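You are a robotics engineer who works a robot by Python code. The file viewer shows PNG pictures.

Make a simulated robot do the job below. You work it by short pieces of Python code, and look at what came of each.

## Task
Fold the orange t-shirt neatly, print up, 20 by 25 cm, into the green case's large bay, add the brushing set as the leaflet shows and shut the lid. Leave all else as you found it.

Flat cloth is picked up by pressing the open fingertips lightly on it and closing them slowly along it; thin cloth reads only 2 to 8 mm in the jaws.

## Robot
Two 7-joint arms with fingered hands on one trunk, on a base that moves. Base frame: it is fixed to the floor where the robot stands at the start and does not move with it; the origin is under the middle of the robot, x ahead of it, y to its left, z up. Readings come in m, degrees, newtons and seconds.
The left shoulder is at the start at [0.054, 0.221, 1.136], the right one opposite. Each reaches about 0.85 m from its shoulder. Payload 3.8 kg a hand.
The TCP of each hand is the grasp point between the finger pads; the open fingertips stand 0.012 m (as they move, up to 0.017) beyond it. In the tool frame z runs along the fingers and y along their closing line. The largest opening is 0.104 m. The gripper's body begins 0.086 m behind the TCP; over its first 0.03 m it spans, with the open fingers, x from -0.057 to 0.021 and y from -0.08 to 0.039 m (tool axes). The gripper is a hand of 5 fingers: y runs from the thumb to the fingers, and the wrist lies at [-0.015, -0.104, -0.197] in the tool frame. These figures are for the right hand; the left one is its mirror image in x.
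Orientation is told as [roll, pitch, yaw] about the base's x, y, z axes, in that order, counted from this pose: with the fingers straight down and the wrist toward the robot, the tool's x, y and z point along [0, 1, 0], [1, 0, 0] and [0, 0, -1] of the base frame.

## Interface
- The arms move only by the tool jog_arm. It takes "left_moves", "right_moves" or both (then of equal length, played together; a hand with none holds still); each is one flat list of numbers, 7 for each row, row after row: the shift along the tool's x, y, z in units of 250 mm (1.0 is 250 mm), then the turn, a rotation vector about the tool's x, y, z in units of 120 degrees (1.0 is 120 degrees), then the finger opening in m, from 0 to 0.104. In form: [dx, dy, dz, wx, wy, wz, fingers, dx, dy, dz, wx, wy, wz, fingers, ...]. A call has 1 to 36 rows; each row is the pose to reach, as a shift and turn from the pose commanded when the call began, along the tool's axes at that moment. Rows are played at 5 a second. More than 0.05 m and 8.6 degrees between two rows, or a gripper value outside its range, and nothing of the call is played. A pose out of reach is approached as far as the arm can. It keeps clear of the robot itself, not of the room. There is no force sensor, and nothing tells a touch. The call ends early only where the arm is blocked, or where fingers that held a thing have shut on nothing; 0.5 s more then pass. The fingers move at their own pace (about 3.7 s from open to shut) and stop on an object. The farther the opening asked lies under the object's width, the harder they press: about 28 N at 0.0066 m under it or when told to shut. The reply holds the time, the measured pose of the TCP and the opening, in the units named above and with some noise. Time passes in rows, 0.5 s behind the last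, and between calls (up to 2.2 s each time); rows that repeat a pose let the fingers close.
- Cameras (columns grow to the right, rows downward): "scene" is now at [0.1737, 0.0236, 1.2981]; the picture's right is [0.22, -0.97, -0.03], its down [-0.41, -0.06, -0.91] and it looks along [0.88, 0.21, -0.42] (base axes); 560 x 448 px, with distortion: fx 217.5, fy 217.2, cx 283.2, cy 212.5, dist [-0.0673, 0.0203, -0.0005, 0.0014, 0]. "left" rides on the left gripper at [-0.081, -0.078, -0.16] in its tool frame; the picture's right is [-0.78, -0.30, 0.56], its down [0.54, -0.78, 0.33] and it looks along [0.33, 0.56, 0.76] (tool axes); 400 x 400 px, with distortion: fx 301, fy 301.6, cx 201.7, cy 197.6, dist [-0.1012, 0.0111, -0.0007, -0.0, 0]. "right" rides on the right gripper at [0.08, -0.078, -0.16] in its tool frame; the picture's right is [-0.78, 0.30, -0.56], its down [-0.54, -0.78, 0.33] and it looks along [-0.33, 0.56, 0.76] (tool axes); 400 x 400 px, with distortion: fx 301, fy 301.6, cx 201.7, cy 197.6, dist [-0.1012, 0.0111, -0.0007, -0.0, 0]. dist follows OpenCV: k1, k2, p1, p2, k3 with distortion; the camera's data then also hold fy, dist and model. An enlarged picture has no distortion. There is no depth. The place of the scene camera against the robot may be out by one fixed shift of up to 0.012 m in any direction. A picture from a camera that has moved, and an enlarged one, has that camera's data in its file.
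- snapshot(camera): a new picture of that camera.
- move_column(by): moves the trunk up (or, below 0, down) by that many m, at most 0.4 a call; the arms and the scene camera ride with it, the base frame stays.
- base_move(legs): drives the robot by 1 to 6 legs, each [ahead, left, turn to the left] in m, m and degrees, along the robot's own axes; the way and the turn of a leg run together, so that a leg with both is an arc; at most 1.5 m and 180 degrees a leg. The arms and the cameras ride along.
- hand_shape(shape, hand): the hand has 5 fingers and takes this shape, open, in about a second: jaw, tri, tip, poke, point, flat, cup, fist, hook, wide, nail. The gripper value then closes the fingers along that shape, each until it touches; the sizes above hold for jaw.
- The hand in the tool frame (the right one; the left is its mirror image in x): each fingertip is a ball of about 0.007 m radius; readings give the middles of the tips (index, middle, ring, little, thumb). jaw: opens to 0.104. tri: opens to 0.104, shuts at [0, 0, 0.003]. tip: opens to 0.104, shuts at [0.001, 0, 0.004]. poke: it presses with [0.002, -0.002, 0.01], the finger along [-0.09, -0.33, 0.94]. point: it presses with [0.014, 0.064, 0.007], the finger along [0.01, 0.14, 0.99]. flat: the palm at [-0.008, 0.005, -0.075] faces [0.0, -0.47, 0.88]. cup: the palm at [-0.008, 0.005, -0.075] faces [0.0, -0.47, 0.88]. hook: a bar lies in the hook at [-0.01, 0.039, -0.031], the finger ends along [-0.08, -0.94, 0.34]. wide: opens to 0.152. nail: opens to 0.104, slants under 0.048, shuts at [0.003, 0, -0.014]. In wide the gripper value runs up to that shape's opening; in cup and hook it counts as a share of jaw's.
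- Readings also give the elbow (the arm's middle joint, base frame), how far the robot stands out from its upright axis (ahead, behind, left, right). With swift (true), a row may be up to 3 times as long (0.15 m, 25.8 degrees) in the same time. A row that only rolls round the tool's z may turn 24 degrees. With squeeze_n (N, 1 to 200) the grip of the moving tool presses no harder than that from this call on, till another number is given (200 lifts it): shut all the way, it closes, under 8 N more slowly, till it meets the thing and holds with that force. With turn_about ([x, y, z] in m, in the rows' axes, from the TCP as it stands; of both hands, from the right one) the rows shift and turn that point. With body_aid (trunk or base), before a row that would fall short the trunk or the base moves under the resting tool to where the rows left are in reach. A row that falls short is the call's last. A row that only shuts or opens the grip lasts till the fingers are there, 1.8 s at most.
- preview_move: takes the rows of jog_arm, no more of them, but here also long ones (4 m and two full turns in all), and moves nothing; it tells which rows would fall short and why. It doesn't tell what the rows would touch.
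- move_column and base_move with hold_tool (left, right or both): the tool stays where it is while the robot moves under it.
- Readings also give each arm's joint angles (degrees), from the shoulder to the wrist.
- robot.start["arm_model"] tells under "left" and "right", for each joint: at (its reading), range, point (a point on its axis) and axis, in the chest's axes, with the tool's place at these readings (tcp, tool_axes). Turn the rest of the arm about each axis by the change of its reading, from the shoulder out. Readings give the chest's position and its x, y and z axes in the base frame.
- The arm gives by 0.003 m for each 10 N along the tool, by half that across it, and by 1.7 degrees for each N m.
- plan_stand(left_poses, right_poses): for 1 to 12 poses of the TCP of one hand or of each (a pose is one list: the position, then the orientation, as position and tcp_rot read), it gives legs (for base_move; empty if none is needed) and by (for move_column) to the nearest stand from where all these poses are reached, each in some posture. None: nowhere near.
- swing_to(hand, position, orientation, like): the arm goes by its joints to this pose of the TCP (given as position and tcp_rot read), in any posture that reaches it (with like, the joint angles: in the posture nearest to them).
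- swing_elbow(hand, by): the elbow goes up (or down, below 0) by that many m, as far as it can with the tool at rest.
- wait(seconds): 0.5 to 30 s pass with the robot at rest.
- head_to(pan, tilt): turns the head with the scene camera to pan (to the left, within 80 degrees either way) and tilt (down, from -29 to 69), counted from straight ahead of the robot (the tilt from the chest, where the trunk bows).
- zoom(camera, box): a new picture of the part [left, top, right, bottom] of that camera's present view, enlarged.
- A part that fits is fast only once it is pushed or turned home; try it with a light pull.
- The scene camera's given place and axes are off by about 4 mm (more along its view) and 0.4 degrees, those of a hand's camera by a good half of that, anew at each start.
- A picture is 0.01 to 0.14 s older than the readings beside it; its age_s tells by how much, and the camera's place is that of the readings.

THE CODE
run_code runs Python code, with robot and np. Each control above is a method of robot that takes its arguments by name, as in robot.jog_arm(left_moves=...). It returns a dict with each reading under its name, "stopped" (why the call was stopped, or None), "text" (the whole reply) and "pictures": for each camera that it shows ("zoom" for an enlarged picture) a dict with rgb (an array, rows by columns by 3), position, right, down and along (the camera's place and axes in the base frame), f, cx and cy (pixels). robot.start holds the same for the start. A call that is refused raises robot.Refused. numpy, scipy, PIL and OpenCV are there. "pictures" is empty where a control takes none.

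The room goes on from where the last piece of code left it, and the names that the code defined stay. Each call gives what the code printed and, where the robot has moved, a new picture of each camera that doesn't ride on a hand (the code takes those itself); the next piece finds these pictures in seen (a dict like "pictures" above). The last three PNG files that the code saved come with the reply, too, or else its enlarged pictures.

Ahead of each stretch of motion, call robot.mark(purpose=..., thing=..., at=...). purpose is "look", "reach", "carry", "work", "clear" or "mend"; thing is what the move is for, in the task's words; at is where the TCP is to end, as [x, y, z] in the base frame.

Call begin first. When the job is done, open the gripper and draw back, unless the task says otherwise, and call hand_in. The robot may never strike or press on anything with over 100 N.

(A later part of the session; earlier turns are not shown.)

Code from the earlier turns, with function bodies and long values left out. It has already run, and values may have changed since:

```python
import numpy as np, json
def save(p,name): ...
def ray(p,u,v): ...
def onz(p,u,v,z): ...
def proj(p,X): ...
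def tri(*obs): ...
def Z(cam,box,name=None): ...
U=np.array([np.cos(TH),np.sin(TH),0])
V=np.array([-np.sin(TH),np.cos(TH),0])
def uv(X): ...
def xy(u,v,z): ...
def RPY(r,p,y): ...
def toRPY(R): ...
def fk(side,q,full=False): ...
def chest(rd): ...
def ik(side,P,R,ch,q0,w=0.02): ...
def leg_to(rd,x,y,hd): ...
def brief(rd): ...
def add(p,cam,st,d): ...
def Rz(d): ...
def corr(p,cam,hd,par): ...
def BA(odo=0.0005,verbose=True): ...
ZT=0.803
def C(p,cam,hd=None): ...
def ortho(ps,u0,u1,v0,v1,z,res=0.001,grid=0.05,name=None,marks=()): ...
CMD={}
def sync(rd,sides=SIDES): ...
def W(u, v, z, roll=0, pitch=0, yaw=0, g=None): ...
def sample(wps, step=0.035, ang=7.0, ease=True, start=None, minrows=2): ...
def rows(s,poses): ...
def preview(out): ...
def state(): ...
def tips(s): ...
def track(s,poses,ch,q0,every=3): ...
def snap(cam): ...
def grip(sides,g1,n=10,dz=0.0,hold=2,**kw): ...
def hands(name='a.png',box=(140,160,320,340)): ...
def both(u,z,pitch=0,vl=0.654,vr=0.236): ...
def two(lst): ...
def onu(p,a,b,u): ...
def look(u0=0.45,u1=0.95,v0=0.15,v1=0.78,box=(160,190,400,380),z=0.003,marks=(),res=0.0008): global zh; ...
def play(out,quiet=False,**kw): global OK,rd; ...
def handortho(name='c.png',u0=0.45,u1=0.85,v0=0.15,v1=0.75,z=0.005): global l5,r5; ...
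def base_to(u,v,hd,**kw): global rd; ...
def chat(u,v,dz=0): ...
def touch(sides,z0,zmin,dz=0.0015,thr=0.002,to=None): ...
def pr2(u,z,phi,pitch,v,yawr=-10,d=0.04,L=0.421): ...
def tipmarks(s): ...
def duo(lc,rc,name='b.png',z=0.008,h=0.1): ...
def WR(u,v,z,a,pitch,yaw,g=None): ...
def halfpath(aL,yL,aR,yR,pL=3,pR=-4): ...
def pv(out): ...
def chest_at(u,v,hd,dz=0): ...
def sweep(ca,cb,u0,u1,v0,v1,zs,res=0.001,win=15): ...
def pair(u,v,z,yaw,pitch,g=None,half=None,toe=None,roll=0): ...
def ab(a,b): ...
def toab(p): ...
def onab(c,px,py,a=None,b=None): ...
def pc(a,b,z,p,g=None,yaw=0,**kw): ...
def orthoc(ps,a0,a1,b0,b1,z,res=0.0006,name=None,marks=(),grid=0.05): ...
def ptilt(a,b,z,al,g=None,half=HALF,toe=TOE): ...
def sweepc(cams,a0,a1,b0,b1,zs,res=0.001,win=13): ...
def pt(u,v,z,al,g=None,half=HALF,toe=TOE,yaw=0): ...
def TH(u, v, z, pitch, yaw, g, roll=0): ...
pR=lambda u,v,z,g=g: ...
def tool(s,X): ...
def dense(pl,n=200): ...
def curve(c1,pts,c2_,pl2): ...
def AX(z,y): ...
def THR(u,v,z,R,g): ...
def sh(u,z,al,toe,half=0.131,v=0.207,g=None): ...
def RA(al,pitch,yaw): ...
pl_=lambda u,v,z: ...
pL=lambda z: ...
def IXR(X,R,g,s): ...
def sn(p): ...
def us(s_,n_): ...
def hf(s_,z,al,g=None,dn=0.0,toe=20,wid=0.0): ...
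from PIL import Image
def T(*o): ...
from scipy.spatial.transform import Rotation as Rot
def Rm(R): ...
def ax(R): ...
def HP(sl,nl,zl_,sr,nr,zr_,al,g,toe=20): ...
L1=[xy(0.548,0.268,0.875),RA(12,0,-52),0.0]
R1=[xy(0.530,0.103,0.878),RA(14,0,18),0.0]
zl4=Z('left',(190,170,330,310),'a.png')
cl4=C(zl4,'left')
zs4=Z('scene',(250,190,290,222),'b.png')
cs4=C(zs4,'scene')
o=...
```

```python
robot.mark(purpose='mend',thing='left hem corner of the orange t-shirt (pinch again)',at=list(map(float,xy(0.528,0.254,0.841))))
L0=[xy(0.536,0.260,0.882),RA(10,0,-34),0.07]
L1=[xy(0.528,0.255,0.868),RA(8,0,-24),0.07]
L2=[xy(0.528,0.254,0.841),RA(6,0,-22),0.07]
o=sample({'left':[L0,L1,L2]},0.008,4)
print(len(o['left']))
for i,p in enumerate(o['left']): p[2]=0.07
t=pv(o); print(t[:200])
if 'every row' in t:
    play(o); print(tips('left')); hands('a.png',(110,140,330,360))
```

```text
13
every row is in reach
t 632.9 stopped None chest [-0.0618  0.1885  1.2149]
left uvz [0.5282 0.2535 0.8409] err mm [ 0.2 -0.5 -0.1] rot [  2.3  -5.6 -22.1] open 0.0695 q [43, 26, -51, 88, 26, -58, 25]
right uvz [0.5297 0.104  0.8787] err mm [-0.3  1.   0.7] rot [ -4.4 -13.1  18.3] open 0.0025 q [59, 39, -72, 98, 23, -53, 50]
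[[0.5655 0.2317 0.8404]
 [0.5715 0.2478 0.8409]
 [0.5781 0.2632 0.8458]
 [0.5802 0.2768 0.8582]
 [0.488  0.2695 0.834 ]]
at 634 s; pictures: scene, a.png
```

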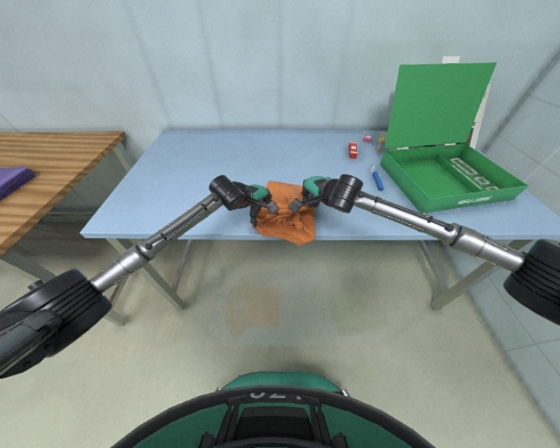

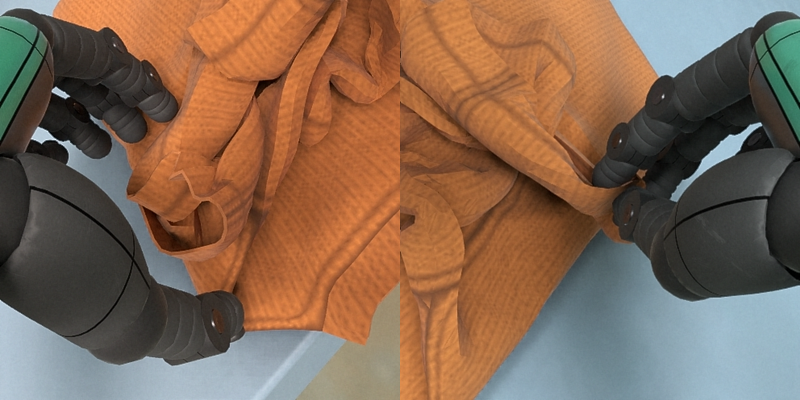

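```python
grip(['left'],0.0,n=10)
hands('a.png',(110,140,330,360))
robot.mark(purpose='work',thing='hem of the orange t-shirt (turn the lip over)',at=list(map(float,xy(0.50,0.275,0.84))))
L1=[xy(0.520,0.262,0.880),RA(16,0,-26),0.0]
R1=[xy(0.514,0.098,0.884),RA(18,0,14),0.0]
o=sample(two([(L1,R1)]),0.012,5)
play(o); hands('b.png',(110,140,330,360)); Z('scene',(243,170,333,250),'c.png');
```

```text
t 640.3 stopped None chest [-0.0619  0.1885  1.2149]
left uvz [0.5283 0.2538 0.8412] err mm [ 0.3 -0.2  0.2] rot [  2.3  -5.7 -22.1] open 0.0087 q [43, 26, -51, 88, 26, -58, 25]
right uvz [0.5296 0.104  0.8787] err mm [-0.4  1.   0.7] rot [ -4.4 -13.1  18.3] open 0.0025 q [59, 39, -72, 98, 23, -53, 50]
t 643.0 stopped None chest [-0.0619  0.1887  1.2155]
left uvz [0.5199 0.2617 0.8796] err mm [-0.1 -0.3 -0.4] rot [  6.9 -14.3 -27. ] open 0.0029 q [41, 33, -51, 100, 21, -54, 26]
right uvz [0.5133 0.0987 0.884 ] err mm [-0.7  0.7  0. ] rot [ -4.6 -17.5  14.6] open 0.0023 q [55, 42, -72, 104, 12, -56, 60]
at 645 s; pictures: scene, a.png, b.png, c.png
```

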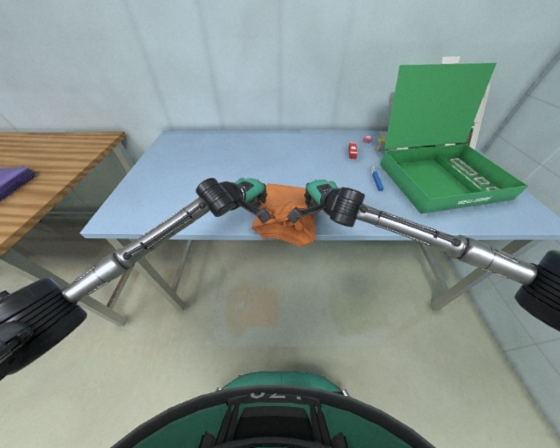

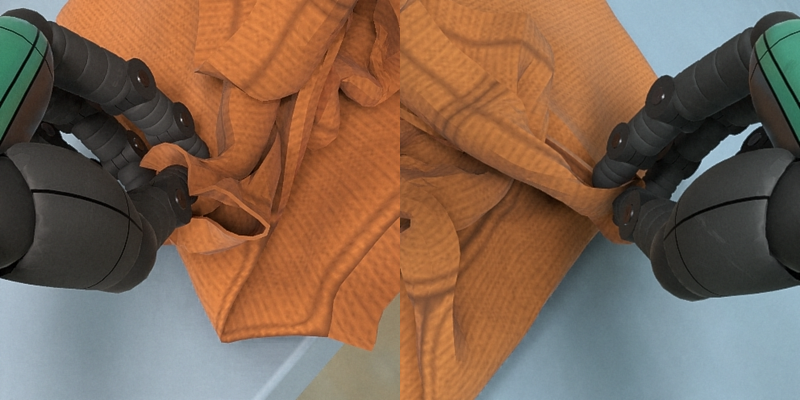

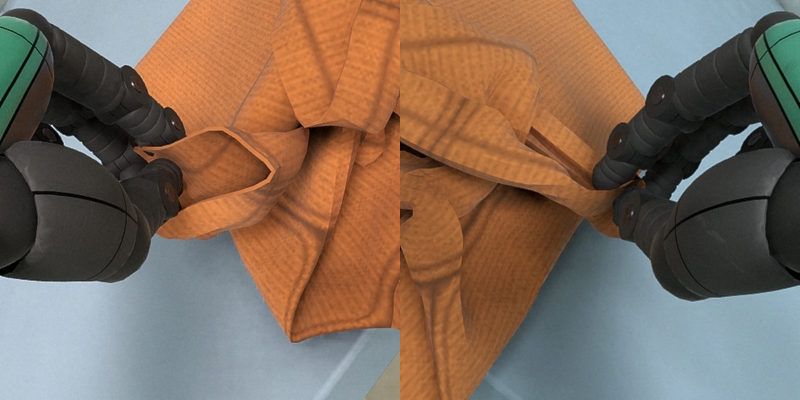

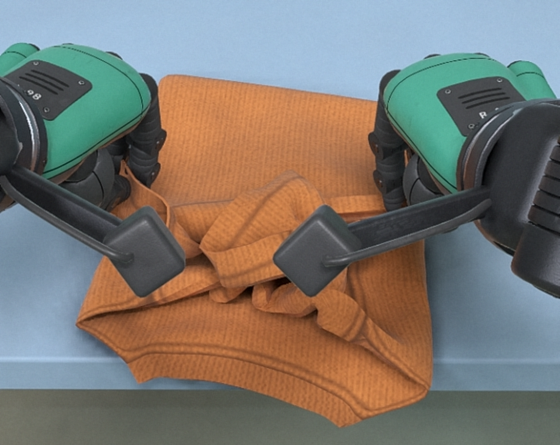

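```python
l=snap('left'); r=snap('right')
Image.fromarray(np.hstack([l['rgb'],r['rgb']])).resize((1600,800),Image.LANCZOS).save('a.png')
zl5=Z('left',(170,110,400,340),'b.png'); cl5=C(zl5,'left')
zs5=Z('scene',(252,185,318,238),'c.png'); cs5=C(zs5,'scene')
```

```text
at 648 s; pictures: a.png, b.png, c.png
```

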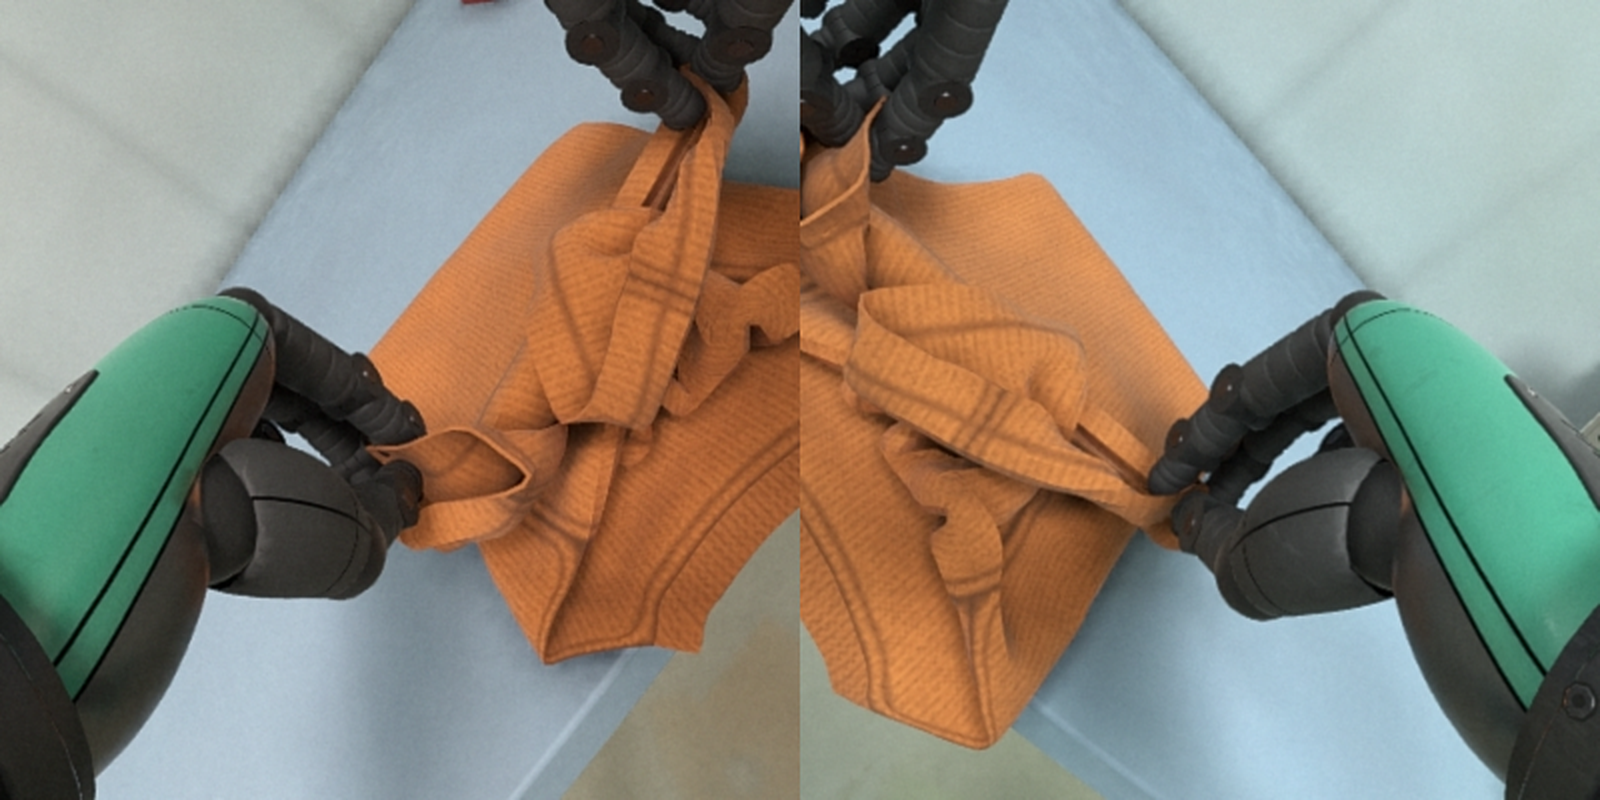

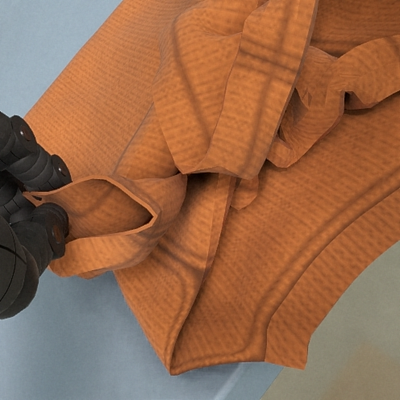

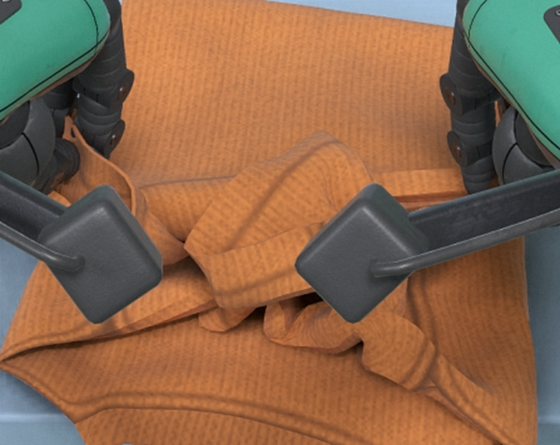

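```python
look(0.35,0.75,-0.05,0.40,box=(235,165,340,255),z=0.008,res=0.0006)
cl6=C(l,'left'); cr6=C(r,'right')
for nm,o in dict(shL=((cl6,273,331),),).items(): pass
print('fold R corner',np.round(uv(onz(cl6,293,62,0.825)),3),np.round(uv(onz(cl6,293,62,0.812)),3))
print('fold L corner',np.round(uv(onz(cr6,116,87,0.825)),3),np.round(uv(onz(cr6,116,87,0.812)),3))
print('shoulder L',np.round(uv(onz(cl6,273,331,0.808)),3),'neck L',np.round(uv(onz(cl6,350,327,0.805)),3))
print('shoulder R',np.round(uv(onz(cr6,95,374,0.806)),3),'neck R',np.round(uv(onz(cr6,17,344,0.80)),3))
```

```text
fold R corner [0.649 0.065 0.825] [0.669 0.054 0.812]
fold L corner [0.69  0.25  0.825] [0.713 0.256 0.812]
shoulder L [0.495 0.284 0.808] neck L [0.456 0.246 0.805]
shoulder R [0.449 0.089 0.806] neck R [0.437 0.139 0.8  ]
at 648 s; pictures: b.png, c.png
```

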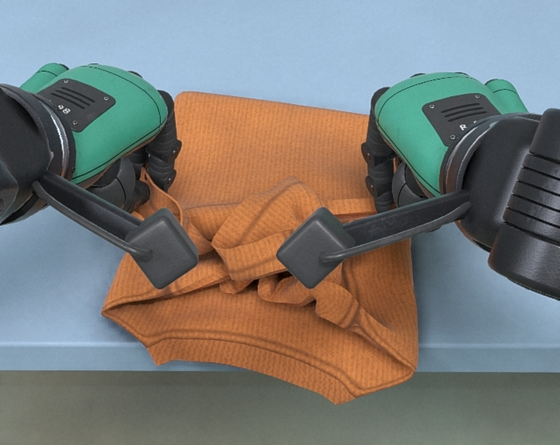

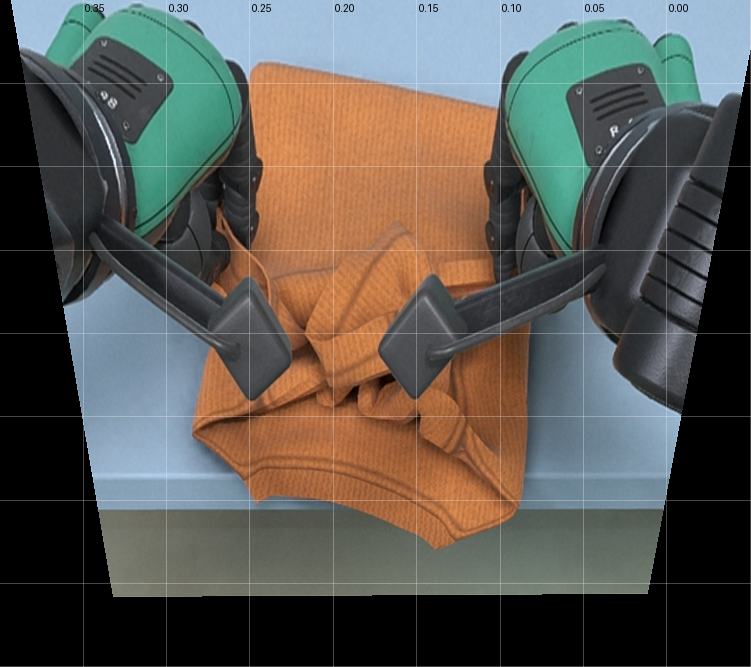

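```python
L1=[xy(0.492,0.270,0.878),RA(32,0,-26),0.0]
R1=[xy(0.484,0.096,0.872),RA(32,0,12),0.0]
o=sample(two([(L1,R1)]),0.010,4)
t=pv(o); print(t[:100])
play(o)
l=snap('left'); r=snap('right')
Image.fromarray(np.hstack([l['rgb'],r['rgb']])).resize((1600,800),Image.LANCZOS).save('a.png')
look(0.35,0.75,-0.05,0.40,box=(235,165,340,255),z=0.008,res=0.0006)
```

```text
every row is in reach
t 650.1 stopped None chest [-0.062   0.1886  1.2155]
left uvz [0.492  0.2697 0.8784] err mm [-0.  -0.3  0.4] rot [ 15.  -28.4 -29.7] open 0.0027 q [26, 37, -47, 110, -6, -43, 38]
right uvz [0.4834 0.0968 0.873 ] err mm [-0.6  0.8  1. ] rot [ -7.6 -31.1  14.1] open 0.0023 q [43, 45, -72, 112, -18, -56, 75]
at 652 s; pictures: scene, a.png, b.png, c.png
```

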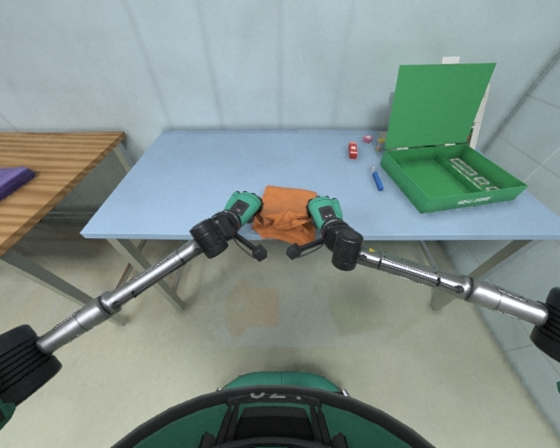

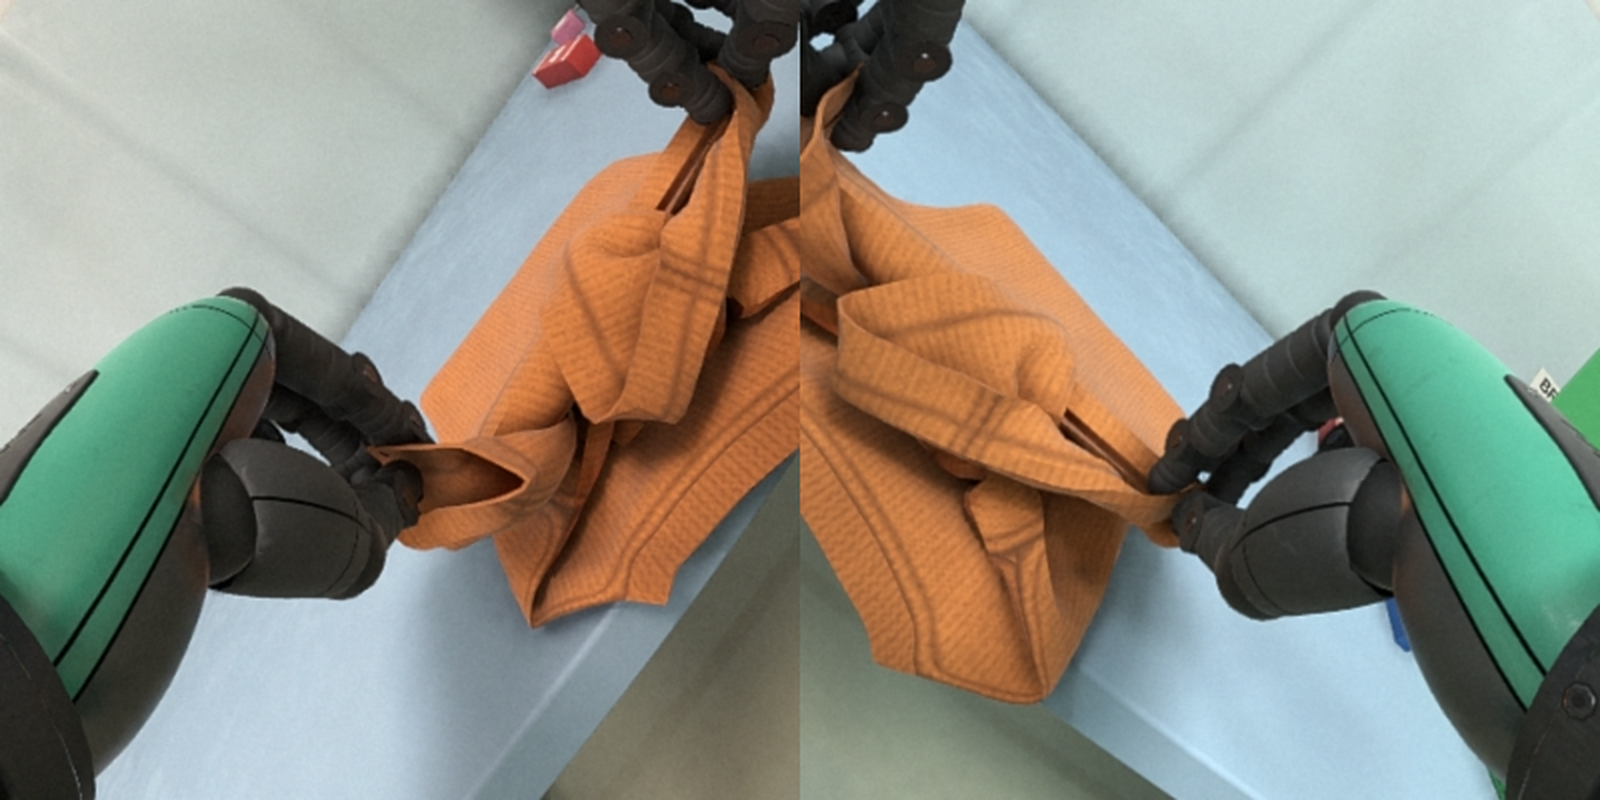

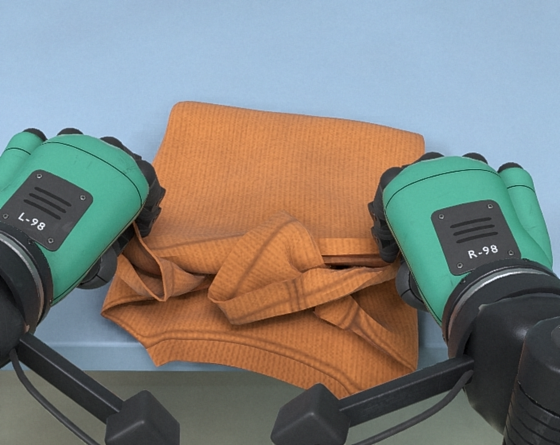

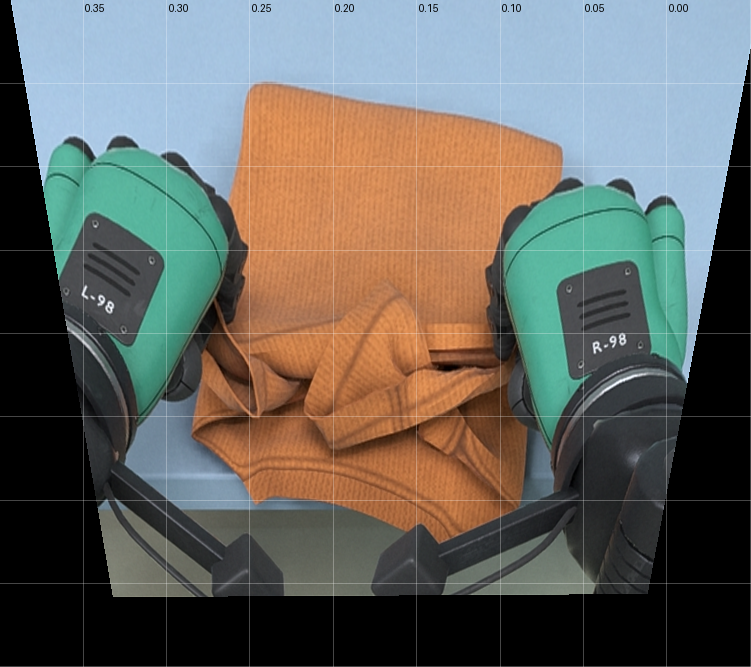

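```python
RL=RA(42,0,-24); RR=RA(42,0,10)
L1=[xy(0.484,0.271,0.835),RL,0.0]; R1=[xy(0.475,0.097,0.834),RR,0.0]
o=sample(two([(L1,R1)]),0.010,4)
play(o,True)
def opn(p,g,thumb_fixed=1.0):
    return [p[0]+thumb_fixed*p[1][:,1]*g/2,p[1],g]
robot.mark(purpose='clear',thing='hem of the orange t-shirt',at=list(map(float,xy(0.47,0.29,0.90))))
o={'left':[opn(L1,g_) for g_ in (0.006,0.012,0.018,0.024,0.03,0.034,0.034)],'right':[opn(R1,g_) for g_ in (0.006,0.012,0.018,0.024,0.03,0.034,0.034)]}
La=o['left'][-1]; Ra=o['right'][-1]
Lb=[La[0]-RL[:,2]*0.028+V*0.012-U*0.006,RL,0.045]; Rb=[Ra[0]-RR[:,2]*0.028-V*0.012-U*0.006,RR,0.045]
Lc=[xy(0.495,0.285,0.915),RA(25,0,-28),0.05]; Rc=[xy(0.48,0.075,0.915),RA(25,0,12),0.05]
o2=sample(two([(Lb,Rb),(Lc,Rc)]),0.018,5,start={'left':La,'right':Ra})
o={s_:o[s_]+o2[s_] for s_ in o}
t=pv(o); print(t[:100],len(o['left']))
play(o)
l=snap('left'); r=snap('right')
Image.fromarray(np.hstack([l['rgb'],r['rgb']])).resize((1600,800),Image.LANCZOS).save('a.png')
look(0.35,0.75,-0.05,0.40,box=(235,165,340,255),z=0.015,res=0.0006)
```

```text
every row is in reach 15
t 657.4 stopped None chest [-0.0619  0.1887  1.2148]
left uvz [0.495  0.2842 0.9156] err mm [ 0.  -0.8  0.6] rot [ 12.4 -21.8 -30.7] open 0.0475 q [35, 41, -48, 113, 14, -50, 29]
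right uvz [0.4792 0.0763 0.9159] err mm [-0.8  1.3  0.9] rot [ -5.5 -24.4  13.2] open 0.0488 q [50, 50, -69, 118, 2, -59, 66]
at 658 s; pictures: scene, a.png, b.png, c.png
```

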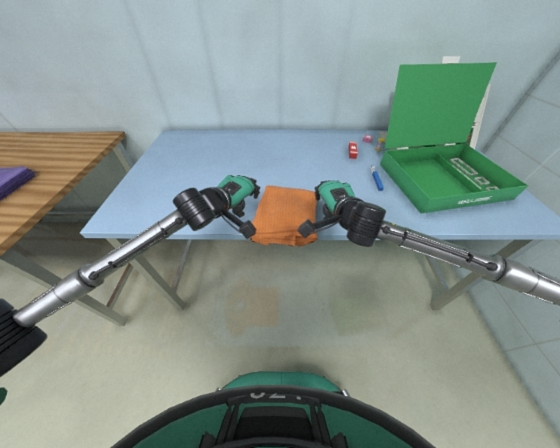

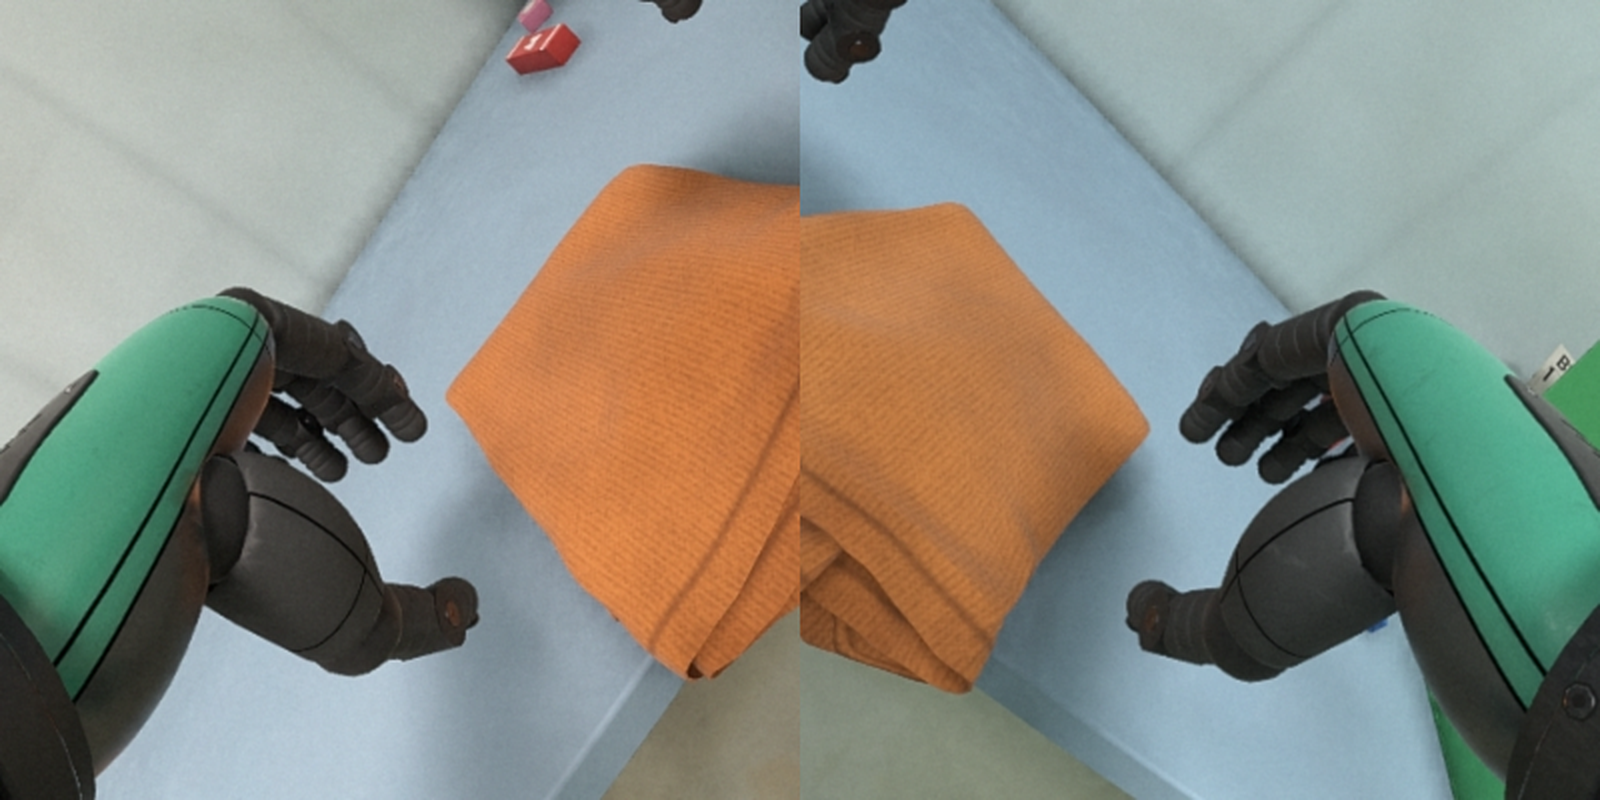

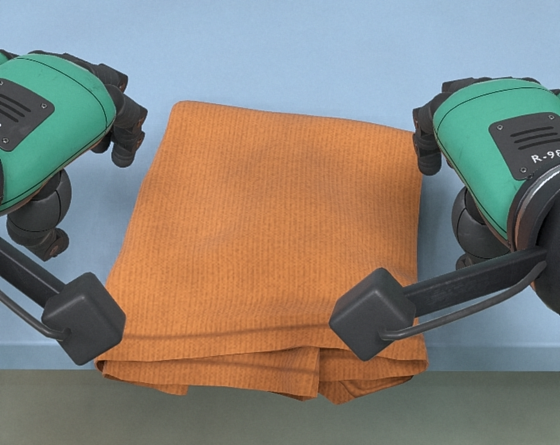

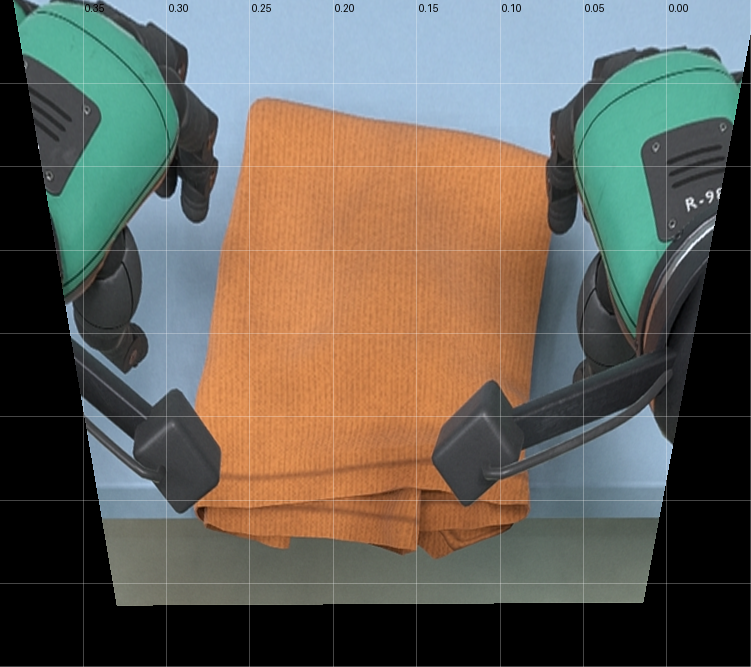

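```python
RL=RA(2,0,-11-25); RR=RA(2,0,-11+25)
L0=[xy(0.565,0.250,0.885),RA(8,0,-34),0.05]; R0=[xy(0.535,0.090,0.885),RA(8,0,13),0.05]
L1=[xy(0.580,0.242,0.845),RL,0.05]; R1=[xy(0.550,0.097,0.845),RR,0.05]
L2=[xy(0.580,0.242,0.823),RL,0.05]; R2=[xy(0.550,0.097,0.823),RR,0.05]
o=sample(two([(L0,R0),(L1,R1),(L2,R2)]),0.018,6)
t=pv(o); print(t[:100],len(o['left']))
if 'every row' in t:
    robot.mark(purpose='reach',thing='orange t-shirt (press to slide it)',at=list(map(float,L2[0])))
    play(o); hands('a.png',(110,140,330,360))
```

```text
every row is in reach 11
t 660.3 stopped None chest [-0.0624  0.1886  1.2151]
Traceback (most recent call last):
  File "code213", line 9, in <module>
    play(o); hands('a.png',(110,140,330,360))
    ~~~~^^^
  File "code29", line 14, in play
    if not quiet: state()
                  ~~~~~^^
  File "code17", line 61, in state
    P=np.array(rd[s+'_position']); R=RPY(*rd[s+'_tcp_rot'])
                                     ~~~^^^^^^^^^^^^^^^^^^^
  File "code10", line 5, in RPY
    def RPY(r,p,y): return Rot.from_euler('xyz',[r,p,y],degrees=True).as_matrix()@R0
                           ~~~~~~~~~~~~~~~~~~~~~~~~~~~~~~~~~~~~~~~~~~~~~~~~~~~~~~^~~
ValueError: setting an array element with a sequence. The requested array has an inhomogeneous shape after 1 dimensions. The detected shape was (3,) + inhomogeneous part.
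at 661 s; pictures: scene
```

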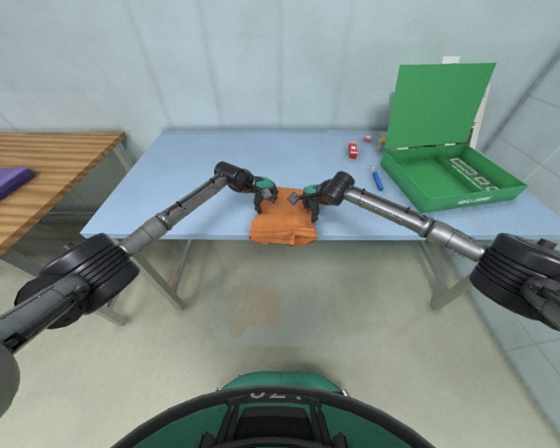

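```python
R0=np.array([[0,1,0],[1,0,0],[0,0,-1.]]).T
import types
used=set()
def names(co):
    s_=set(co.co_names)
    for c_ in co.co_consts:
        if isinstance(c_,types.CodeType): s_|=names(c_)
    return s_
G=globals()
for n_,f_ in list(G.items()):
    if isinstance(f_,types.FunctionType) and f_.__globals__ is G: used|={x for x in names(f_.__code__) if x in G and not isinstance(G[x],(types.FunctionType,types.ModuleType))}
print(sorted(used))
state(); hands('a.png',(110,140,330,360))
```

```text
['AM', 'AXD', 'BASEP', 'CA', 'CMD', 'EZ', 'FL', 'HALF', 'HEAD', 'OBS', 'OK', 'PAR', 'PchipInterpolator', 'R0', 'RL', 'Rot', 'SIDES', 'STD', 'Slerp', 'TD', 'TOE', 'U', 'V', 'ZT', 'bu', 'c_', 'ch', 'cu', 'cv', 'dd', 'gl', 'l5', 'nL', 'nR', 'nn', 'pts4', 'r5', 'r_', 'rd', 'robot', 'x', 'zh']
t 660.3 stopped None chest [-0.0624  0.1886  1.2151]
left uvz [0.5807 0.2411 0.8245] err mm [ 0.7 -0.9  1.5] rot [  1.1  -2.  -35.9] open 0.0483 q [55, 17, -54, 62, 49, -50, -4]
right uvz [0.5491 0.098  0.8236] err mm [-0.9  1.   0.6] rot [-0.5 -2.2 14.1] open 0.049 q [59, 31, -72, 80, 35, -52, 42]
at 662 s; pictures: a.png
```

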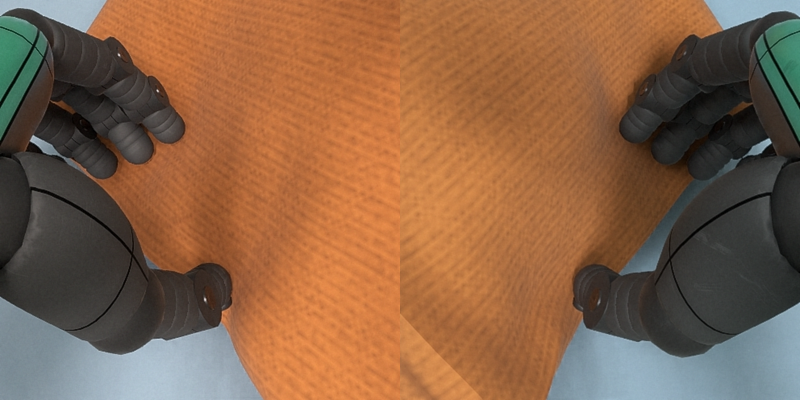

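```python
print([n_ for n_,f_ in G.items() if isinstance(f_,types.FunctionType) and f_.__globals__ is G and 'RL' in names(f_.__code__)])
def rz(d): return Rot.from_euler('z',d,degrees=True).as_matrix()
piv=xy(0.474,0.105,0.82)
def rigid(p,f):
    Q=rz(11.6*f); P=piv+Q@(p[0]-piv)-U*0.027*f
    return [P,Q@p[1],p[2]]
pl=[xy(0.580,0.242,0.822),CMD['left'][1],0.05]; pr=[xy(0.550,0.097,0.820),CMD['right'][1],0.05]
fs=[0,0,0.04,0.12,0.24,0.38,0.52,0.66,0.78,0.88,0.96,1.0]
o={'left':[rigid(pl,f) for f in fs],'right':[rigid(pr,f) for f in fs]}
t=pv(o); print(t[:100])
if 'every row' in t:
    robot.mark(purpose='work',thing='orange t-shirt (slide its open end over the table edge)',at=list(map(float,o['left'][-1][0])))
    play(o)
    l=snap('left'); r=snap('right')
    Image.fromarray(np.hstack([l['rgb'],r['rgb']])).resize((1600,800),Image.LANCZOS).save('a.png')
    look(0.32,0.72,-0.05,0.40,box=(235,180,340,270),z=0.0,res=0.0006)
```

```text
['pL']
every row is in reach
t 665.0 stopped None chest [-0.0621  0.1884  1.2146]
left uvz [0.5233 0.2594 0.8231] err mm [ 0.1 -1.1  1.1] rot [  1.3  -1.8 -24.7] open 0.0502 q [46, 27, -55, 85, 33, -56, 22]
right uvz [0.5222 0.1132 0.8215] err mm [-0.9  0.7  1.5] rot [-0.4 -2.2 25.7] open 0.049 q [59, 34, -73, 85, 42, -48, 31]
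at 666 s; pictures: scene, a.png, b.png, c.png
```

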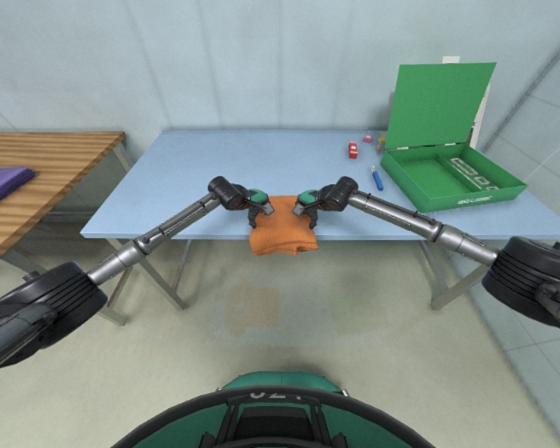

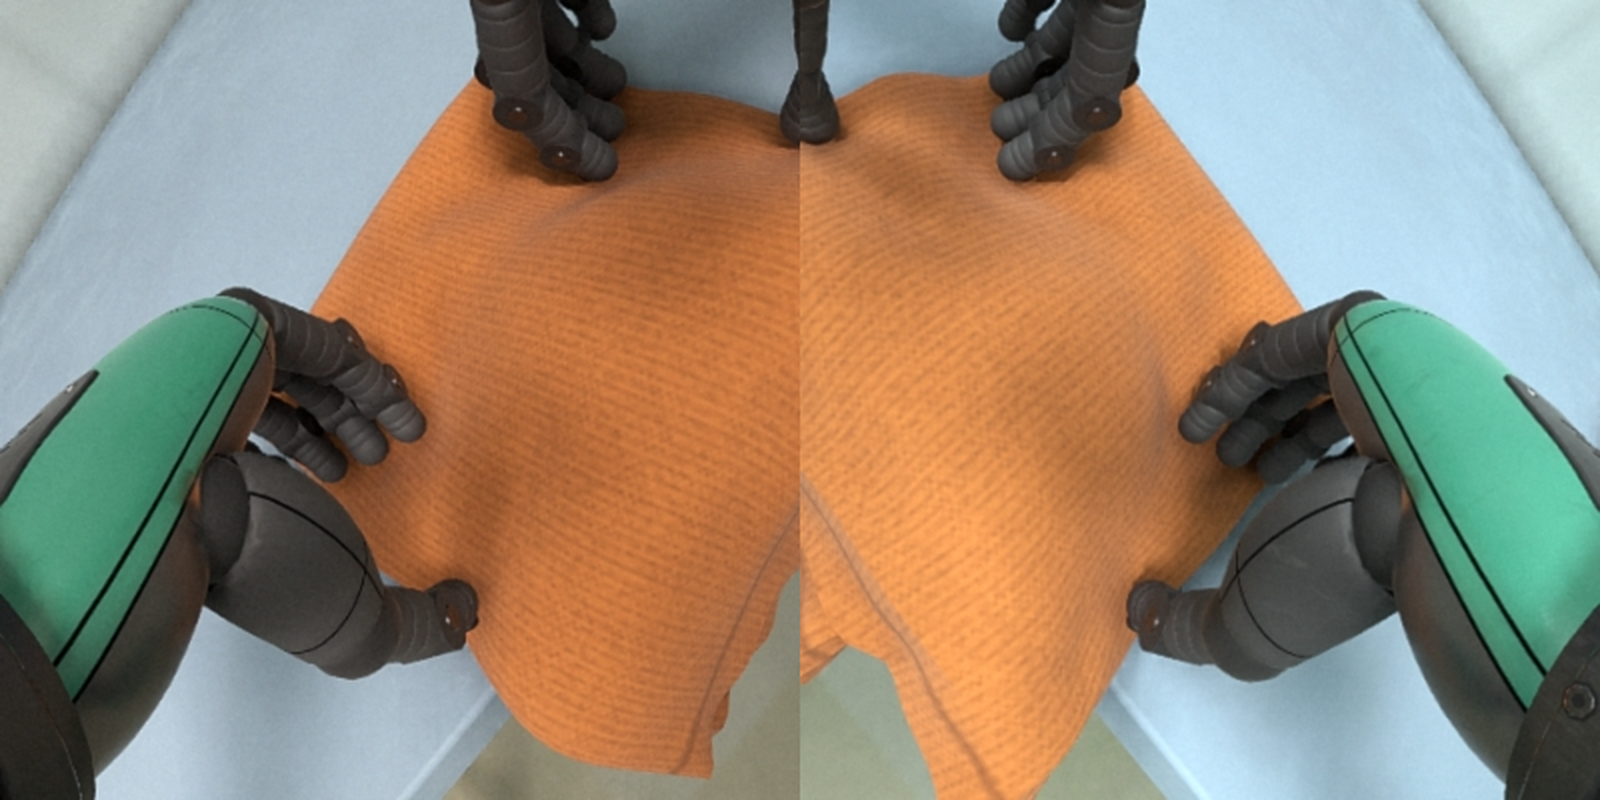

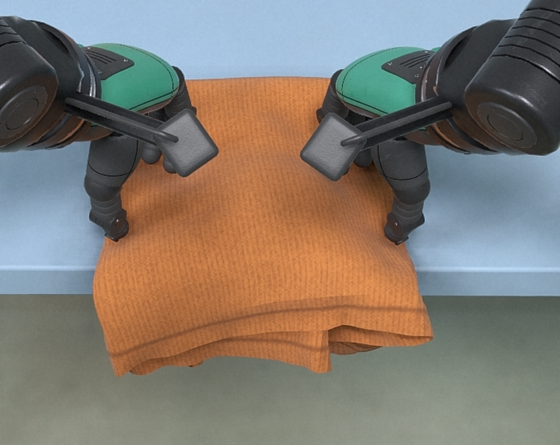

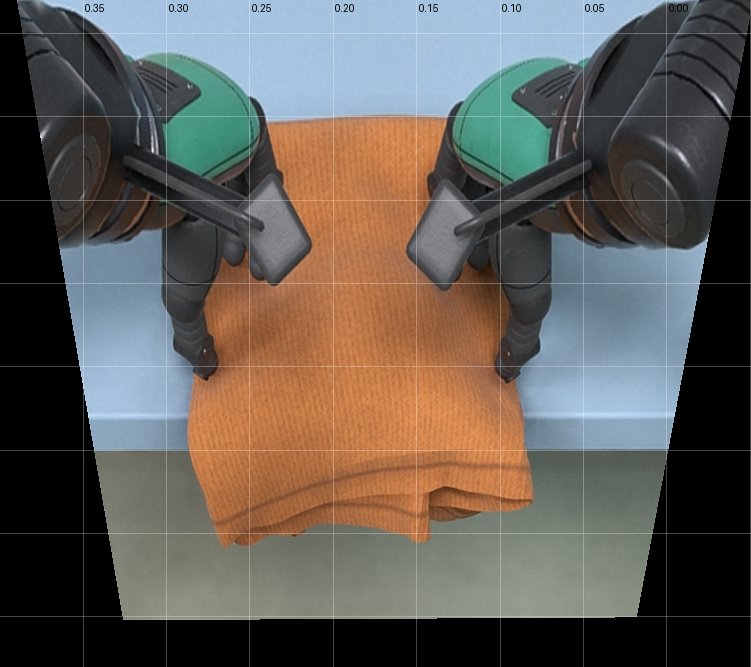

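```python
cl6=C(l,'left'); cr6=C(r,'right')
for px,py in ((400/2,795/2),(500/2,702/2)): print('L edge',np.round(uv(onz(cl6,px,py,ZT)),4))
for px,py in ((312/2,688/2),(428/2,795/2)): print('R edge',np.round(uv(onz(cr6,px,py,ZT)),4))
def SW(side,u,v,z,al,splay,toe,g,yaw=0):
    sg=1 if side=='right' else -1
    R=rz(yaw)@RA(al,0,sg*toe)@Rot.from_euler('y',sg*splay,degrees=True).as_matrix()
    return [xy(u,v,z),R,g]
wp=[SW('right',0.518,0.108,0.86,5,0,24,0.055),SW('right',0.47,0.05,0.89,32,8,12,0.08),SW('right',0.415,0.03,0.855,62,12,2,0.09),SW('right',0.415,0.045,0.814,75,12,0,0.09),SW('right',0.43,0.085,0.812,75,12,0,0.09),SW('right',0.45,0.104,0.812,75,12,0,0.09)]
o=sample({'right':wp},0.03,7.5)
t=pv(o); print(t[:600],len(o['right']))
```

```text
L edge [0.4762 0.3328 0.803 ]
L edge [0.471  0.2875 0.803 ]
R edge [0.4717 0.0845 0.803 ]
R edge [0.479 0.031 0.803]
every row is in reach 16
at 666 s; pictures: scene
```

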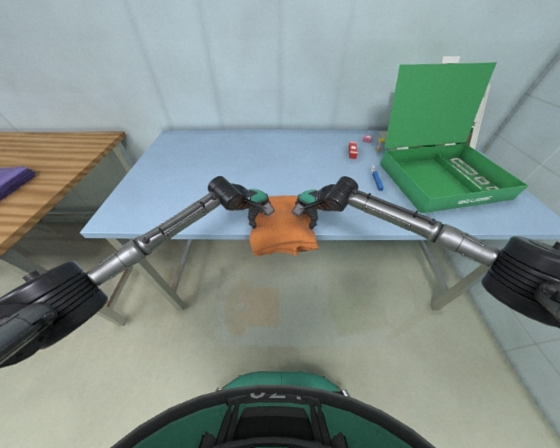

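```python
o=sample({'right':wp[:5]},0.03,7.5)
robot.mark(purpose='reach',thing='right shoulder corner of the orange t-shirt',at=list(map(float,wp[5][0])))
play(o); print(tips('right'))
zr_=Z('right',(0,80,320,400),'a.png')
Z('scene',(235,185,350,277),'b.png');
```

```text
t 669.2 stopped None chest [-0.0623  0.1886  1.215 ]
left uvz [0.5232 0.2595 0.8234] err mm [-0.1 -1.   1.4] rot [  1.3  -1.8 -24.7] open 0.0492 q [46, 27, -55, 85, 33, -56, 22]
right uvz [0.4286 0.0858 0.8123] err mm [-1.4  0.8  0.3] rot [ 12.4 -75.1  -0.4] open 0.0908 q [14, 31, -62, 79, -114, -65, 148]
[[0.4445 0.092  0.8621]
 [0.4479 0.076  0.8611]
 [0.4485 0.0588 0.8619]
 [0.4359 0.0418 0.8632]
 [0.4187 0.0868 0.7605]]
at 670 s; pictures: scene, a.png, b.png
```

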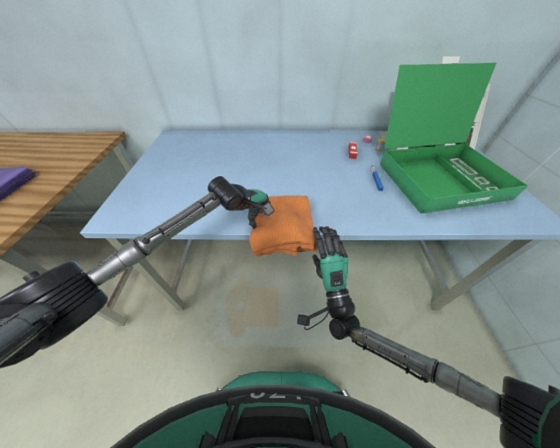

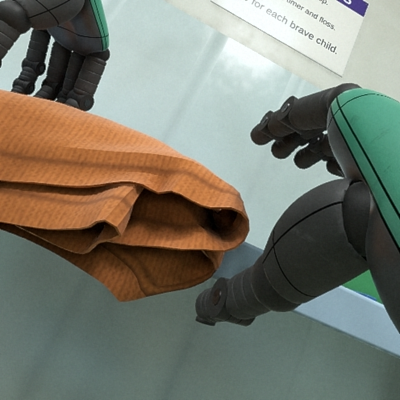

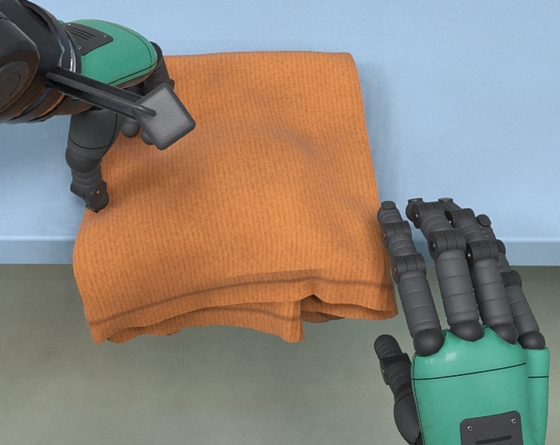

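```python
pa=SW('right',0.449,0.106,0.808,75,12,0,0.09)
o=sample({'right':[pa]},0.012,7.5)
gs=np.linspace(0.09,0,15)[1:]
for g_ in gs:
    f=1-g_/0.09
    o['right'].append(SW('right',0.449+0.002*f,0.106,0.808+0.010*f,75,12,0,float(g_)))
o['right']+= [o['right'][-1]]*2
robot.mark(purpose='work',thing='right shoulder corner of the orange t-shirt (grip)',at=list(map(float,o['right'][-1][0])))
play(o); print(tips('right'))
zr_=Z('right',(0,80,320,400),'a.png')
Z('scene',(235,185,350,277),'b.png');
```

```text
t 677.6 stopped None chest [-0.0622  0.1885  1.215 ]
left uvz [0.5234 0.2597 0.8232] err mm [ 0.1 -0.8  1.2] rot [  1.3  -1.8 -24.7] open 0.0502 q [46, 27, -55, 85, 33, -56, 22]
right uvz [0.4499 0.1064 0.8184] err mm [-1.1  0.4  0.4] rot [ 12.4 -75.   -0.3] open 0.0061 q [16, 28, -62, 77, -113, -63, 146]
[[0.4565 0.1086 0.8297]
 [0.4578 0.0976 0.8255]
 [0.4578 0.081  0.8227]
 [0.4495 0.0622 0.8271]
 [0.4495 0.1062 0.8156]]
at 678 s; pictures: scene, a.png, b.png
```

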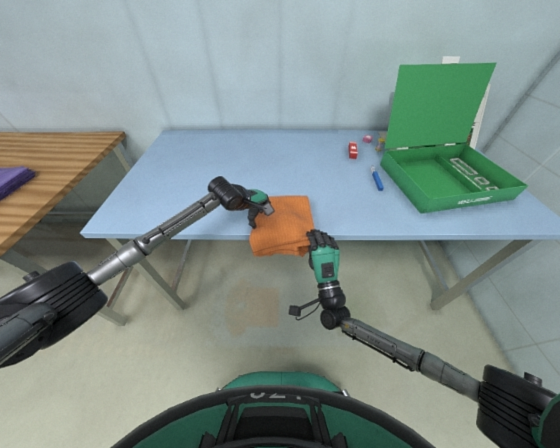

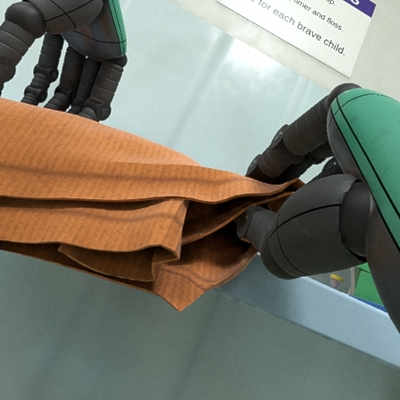

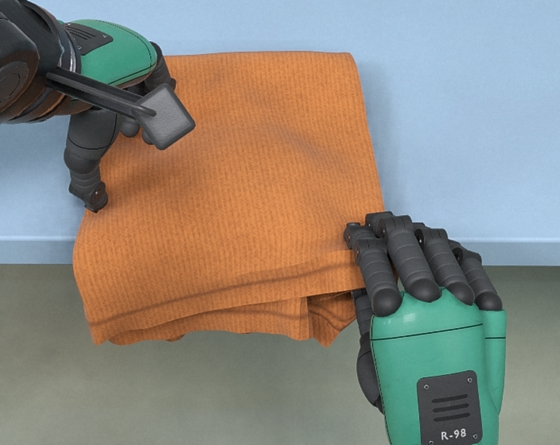

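```python
zr7=Z('right',(120,190,260,330),'a.png'); cr7=C(zr7,'right')
zs7=Z('scene',(290,225,330,257),'b.png'); cs7=C(zs7,'scene')
zl7=Z('left',(200,0,400,200),'c.png')
```

```text
at 678 s; pictures: a.png, b.png, c.png
```

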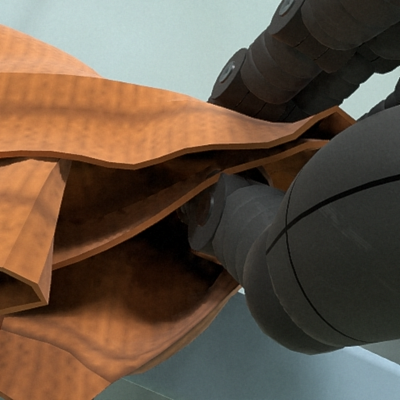

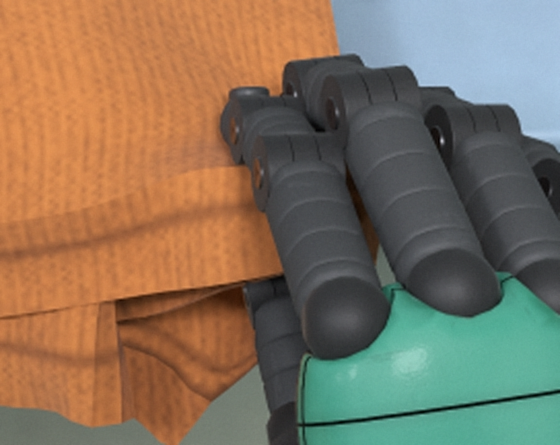

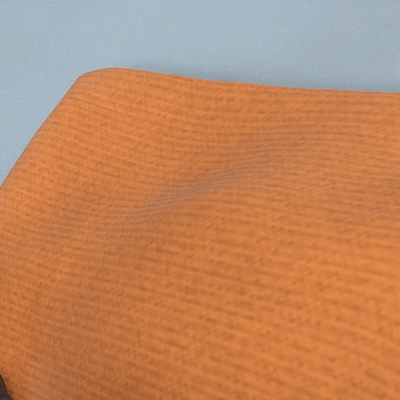

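```python
zr8=Z('right',(30,190,230,390),'a.png'); cr8=C(zr8,'right')
zs8=Z('scene',(275,228,325,268),'b.png'); cs8=C(zs8,'scene')
```

```text
at 678 s; pictures: a.png, b.png
```

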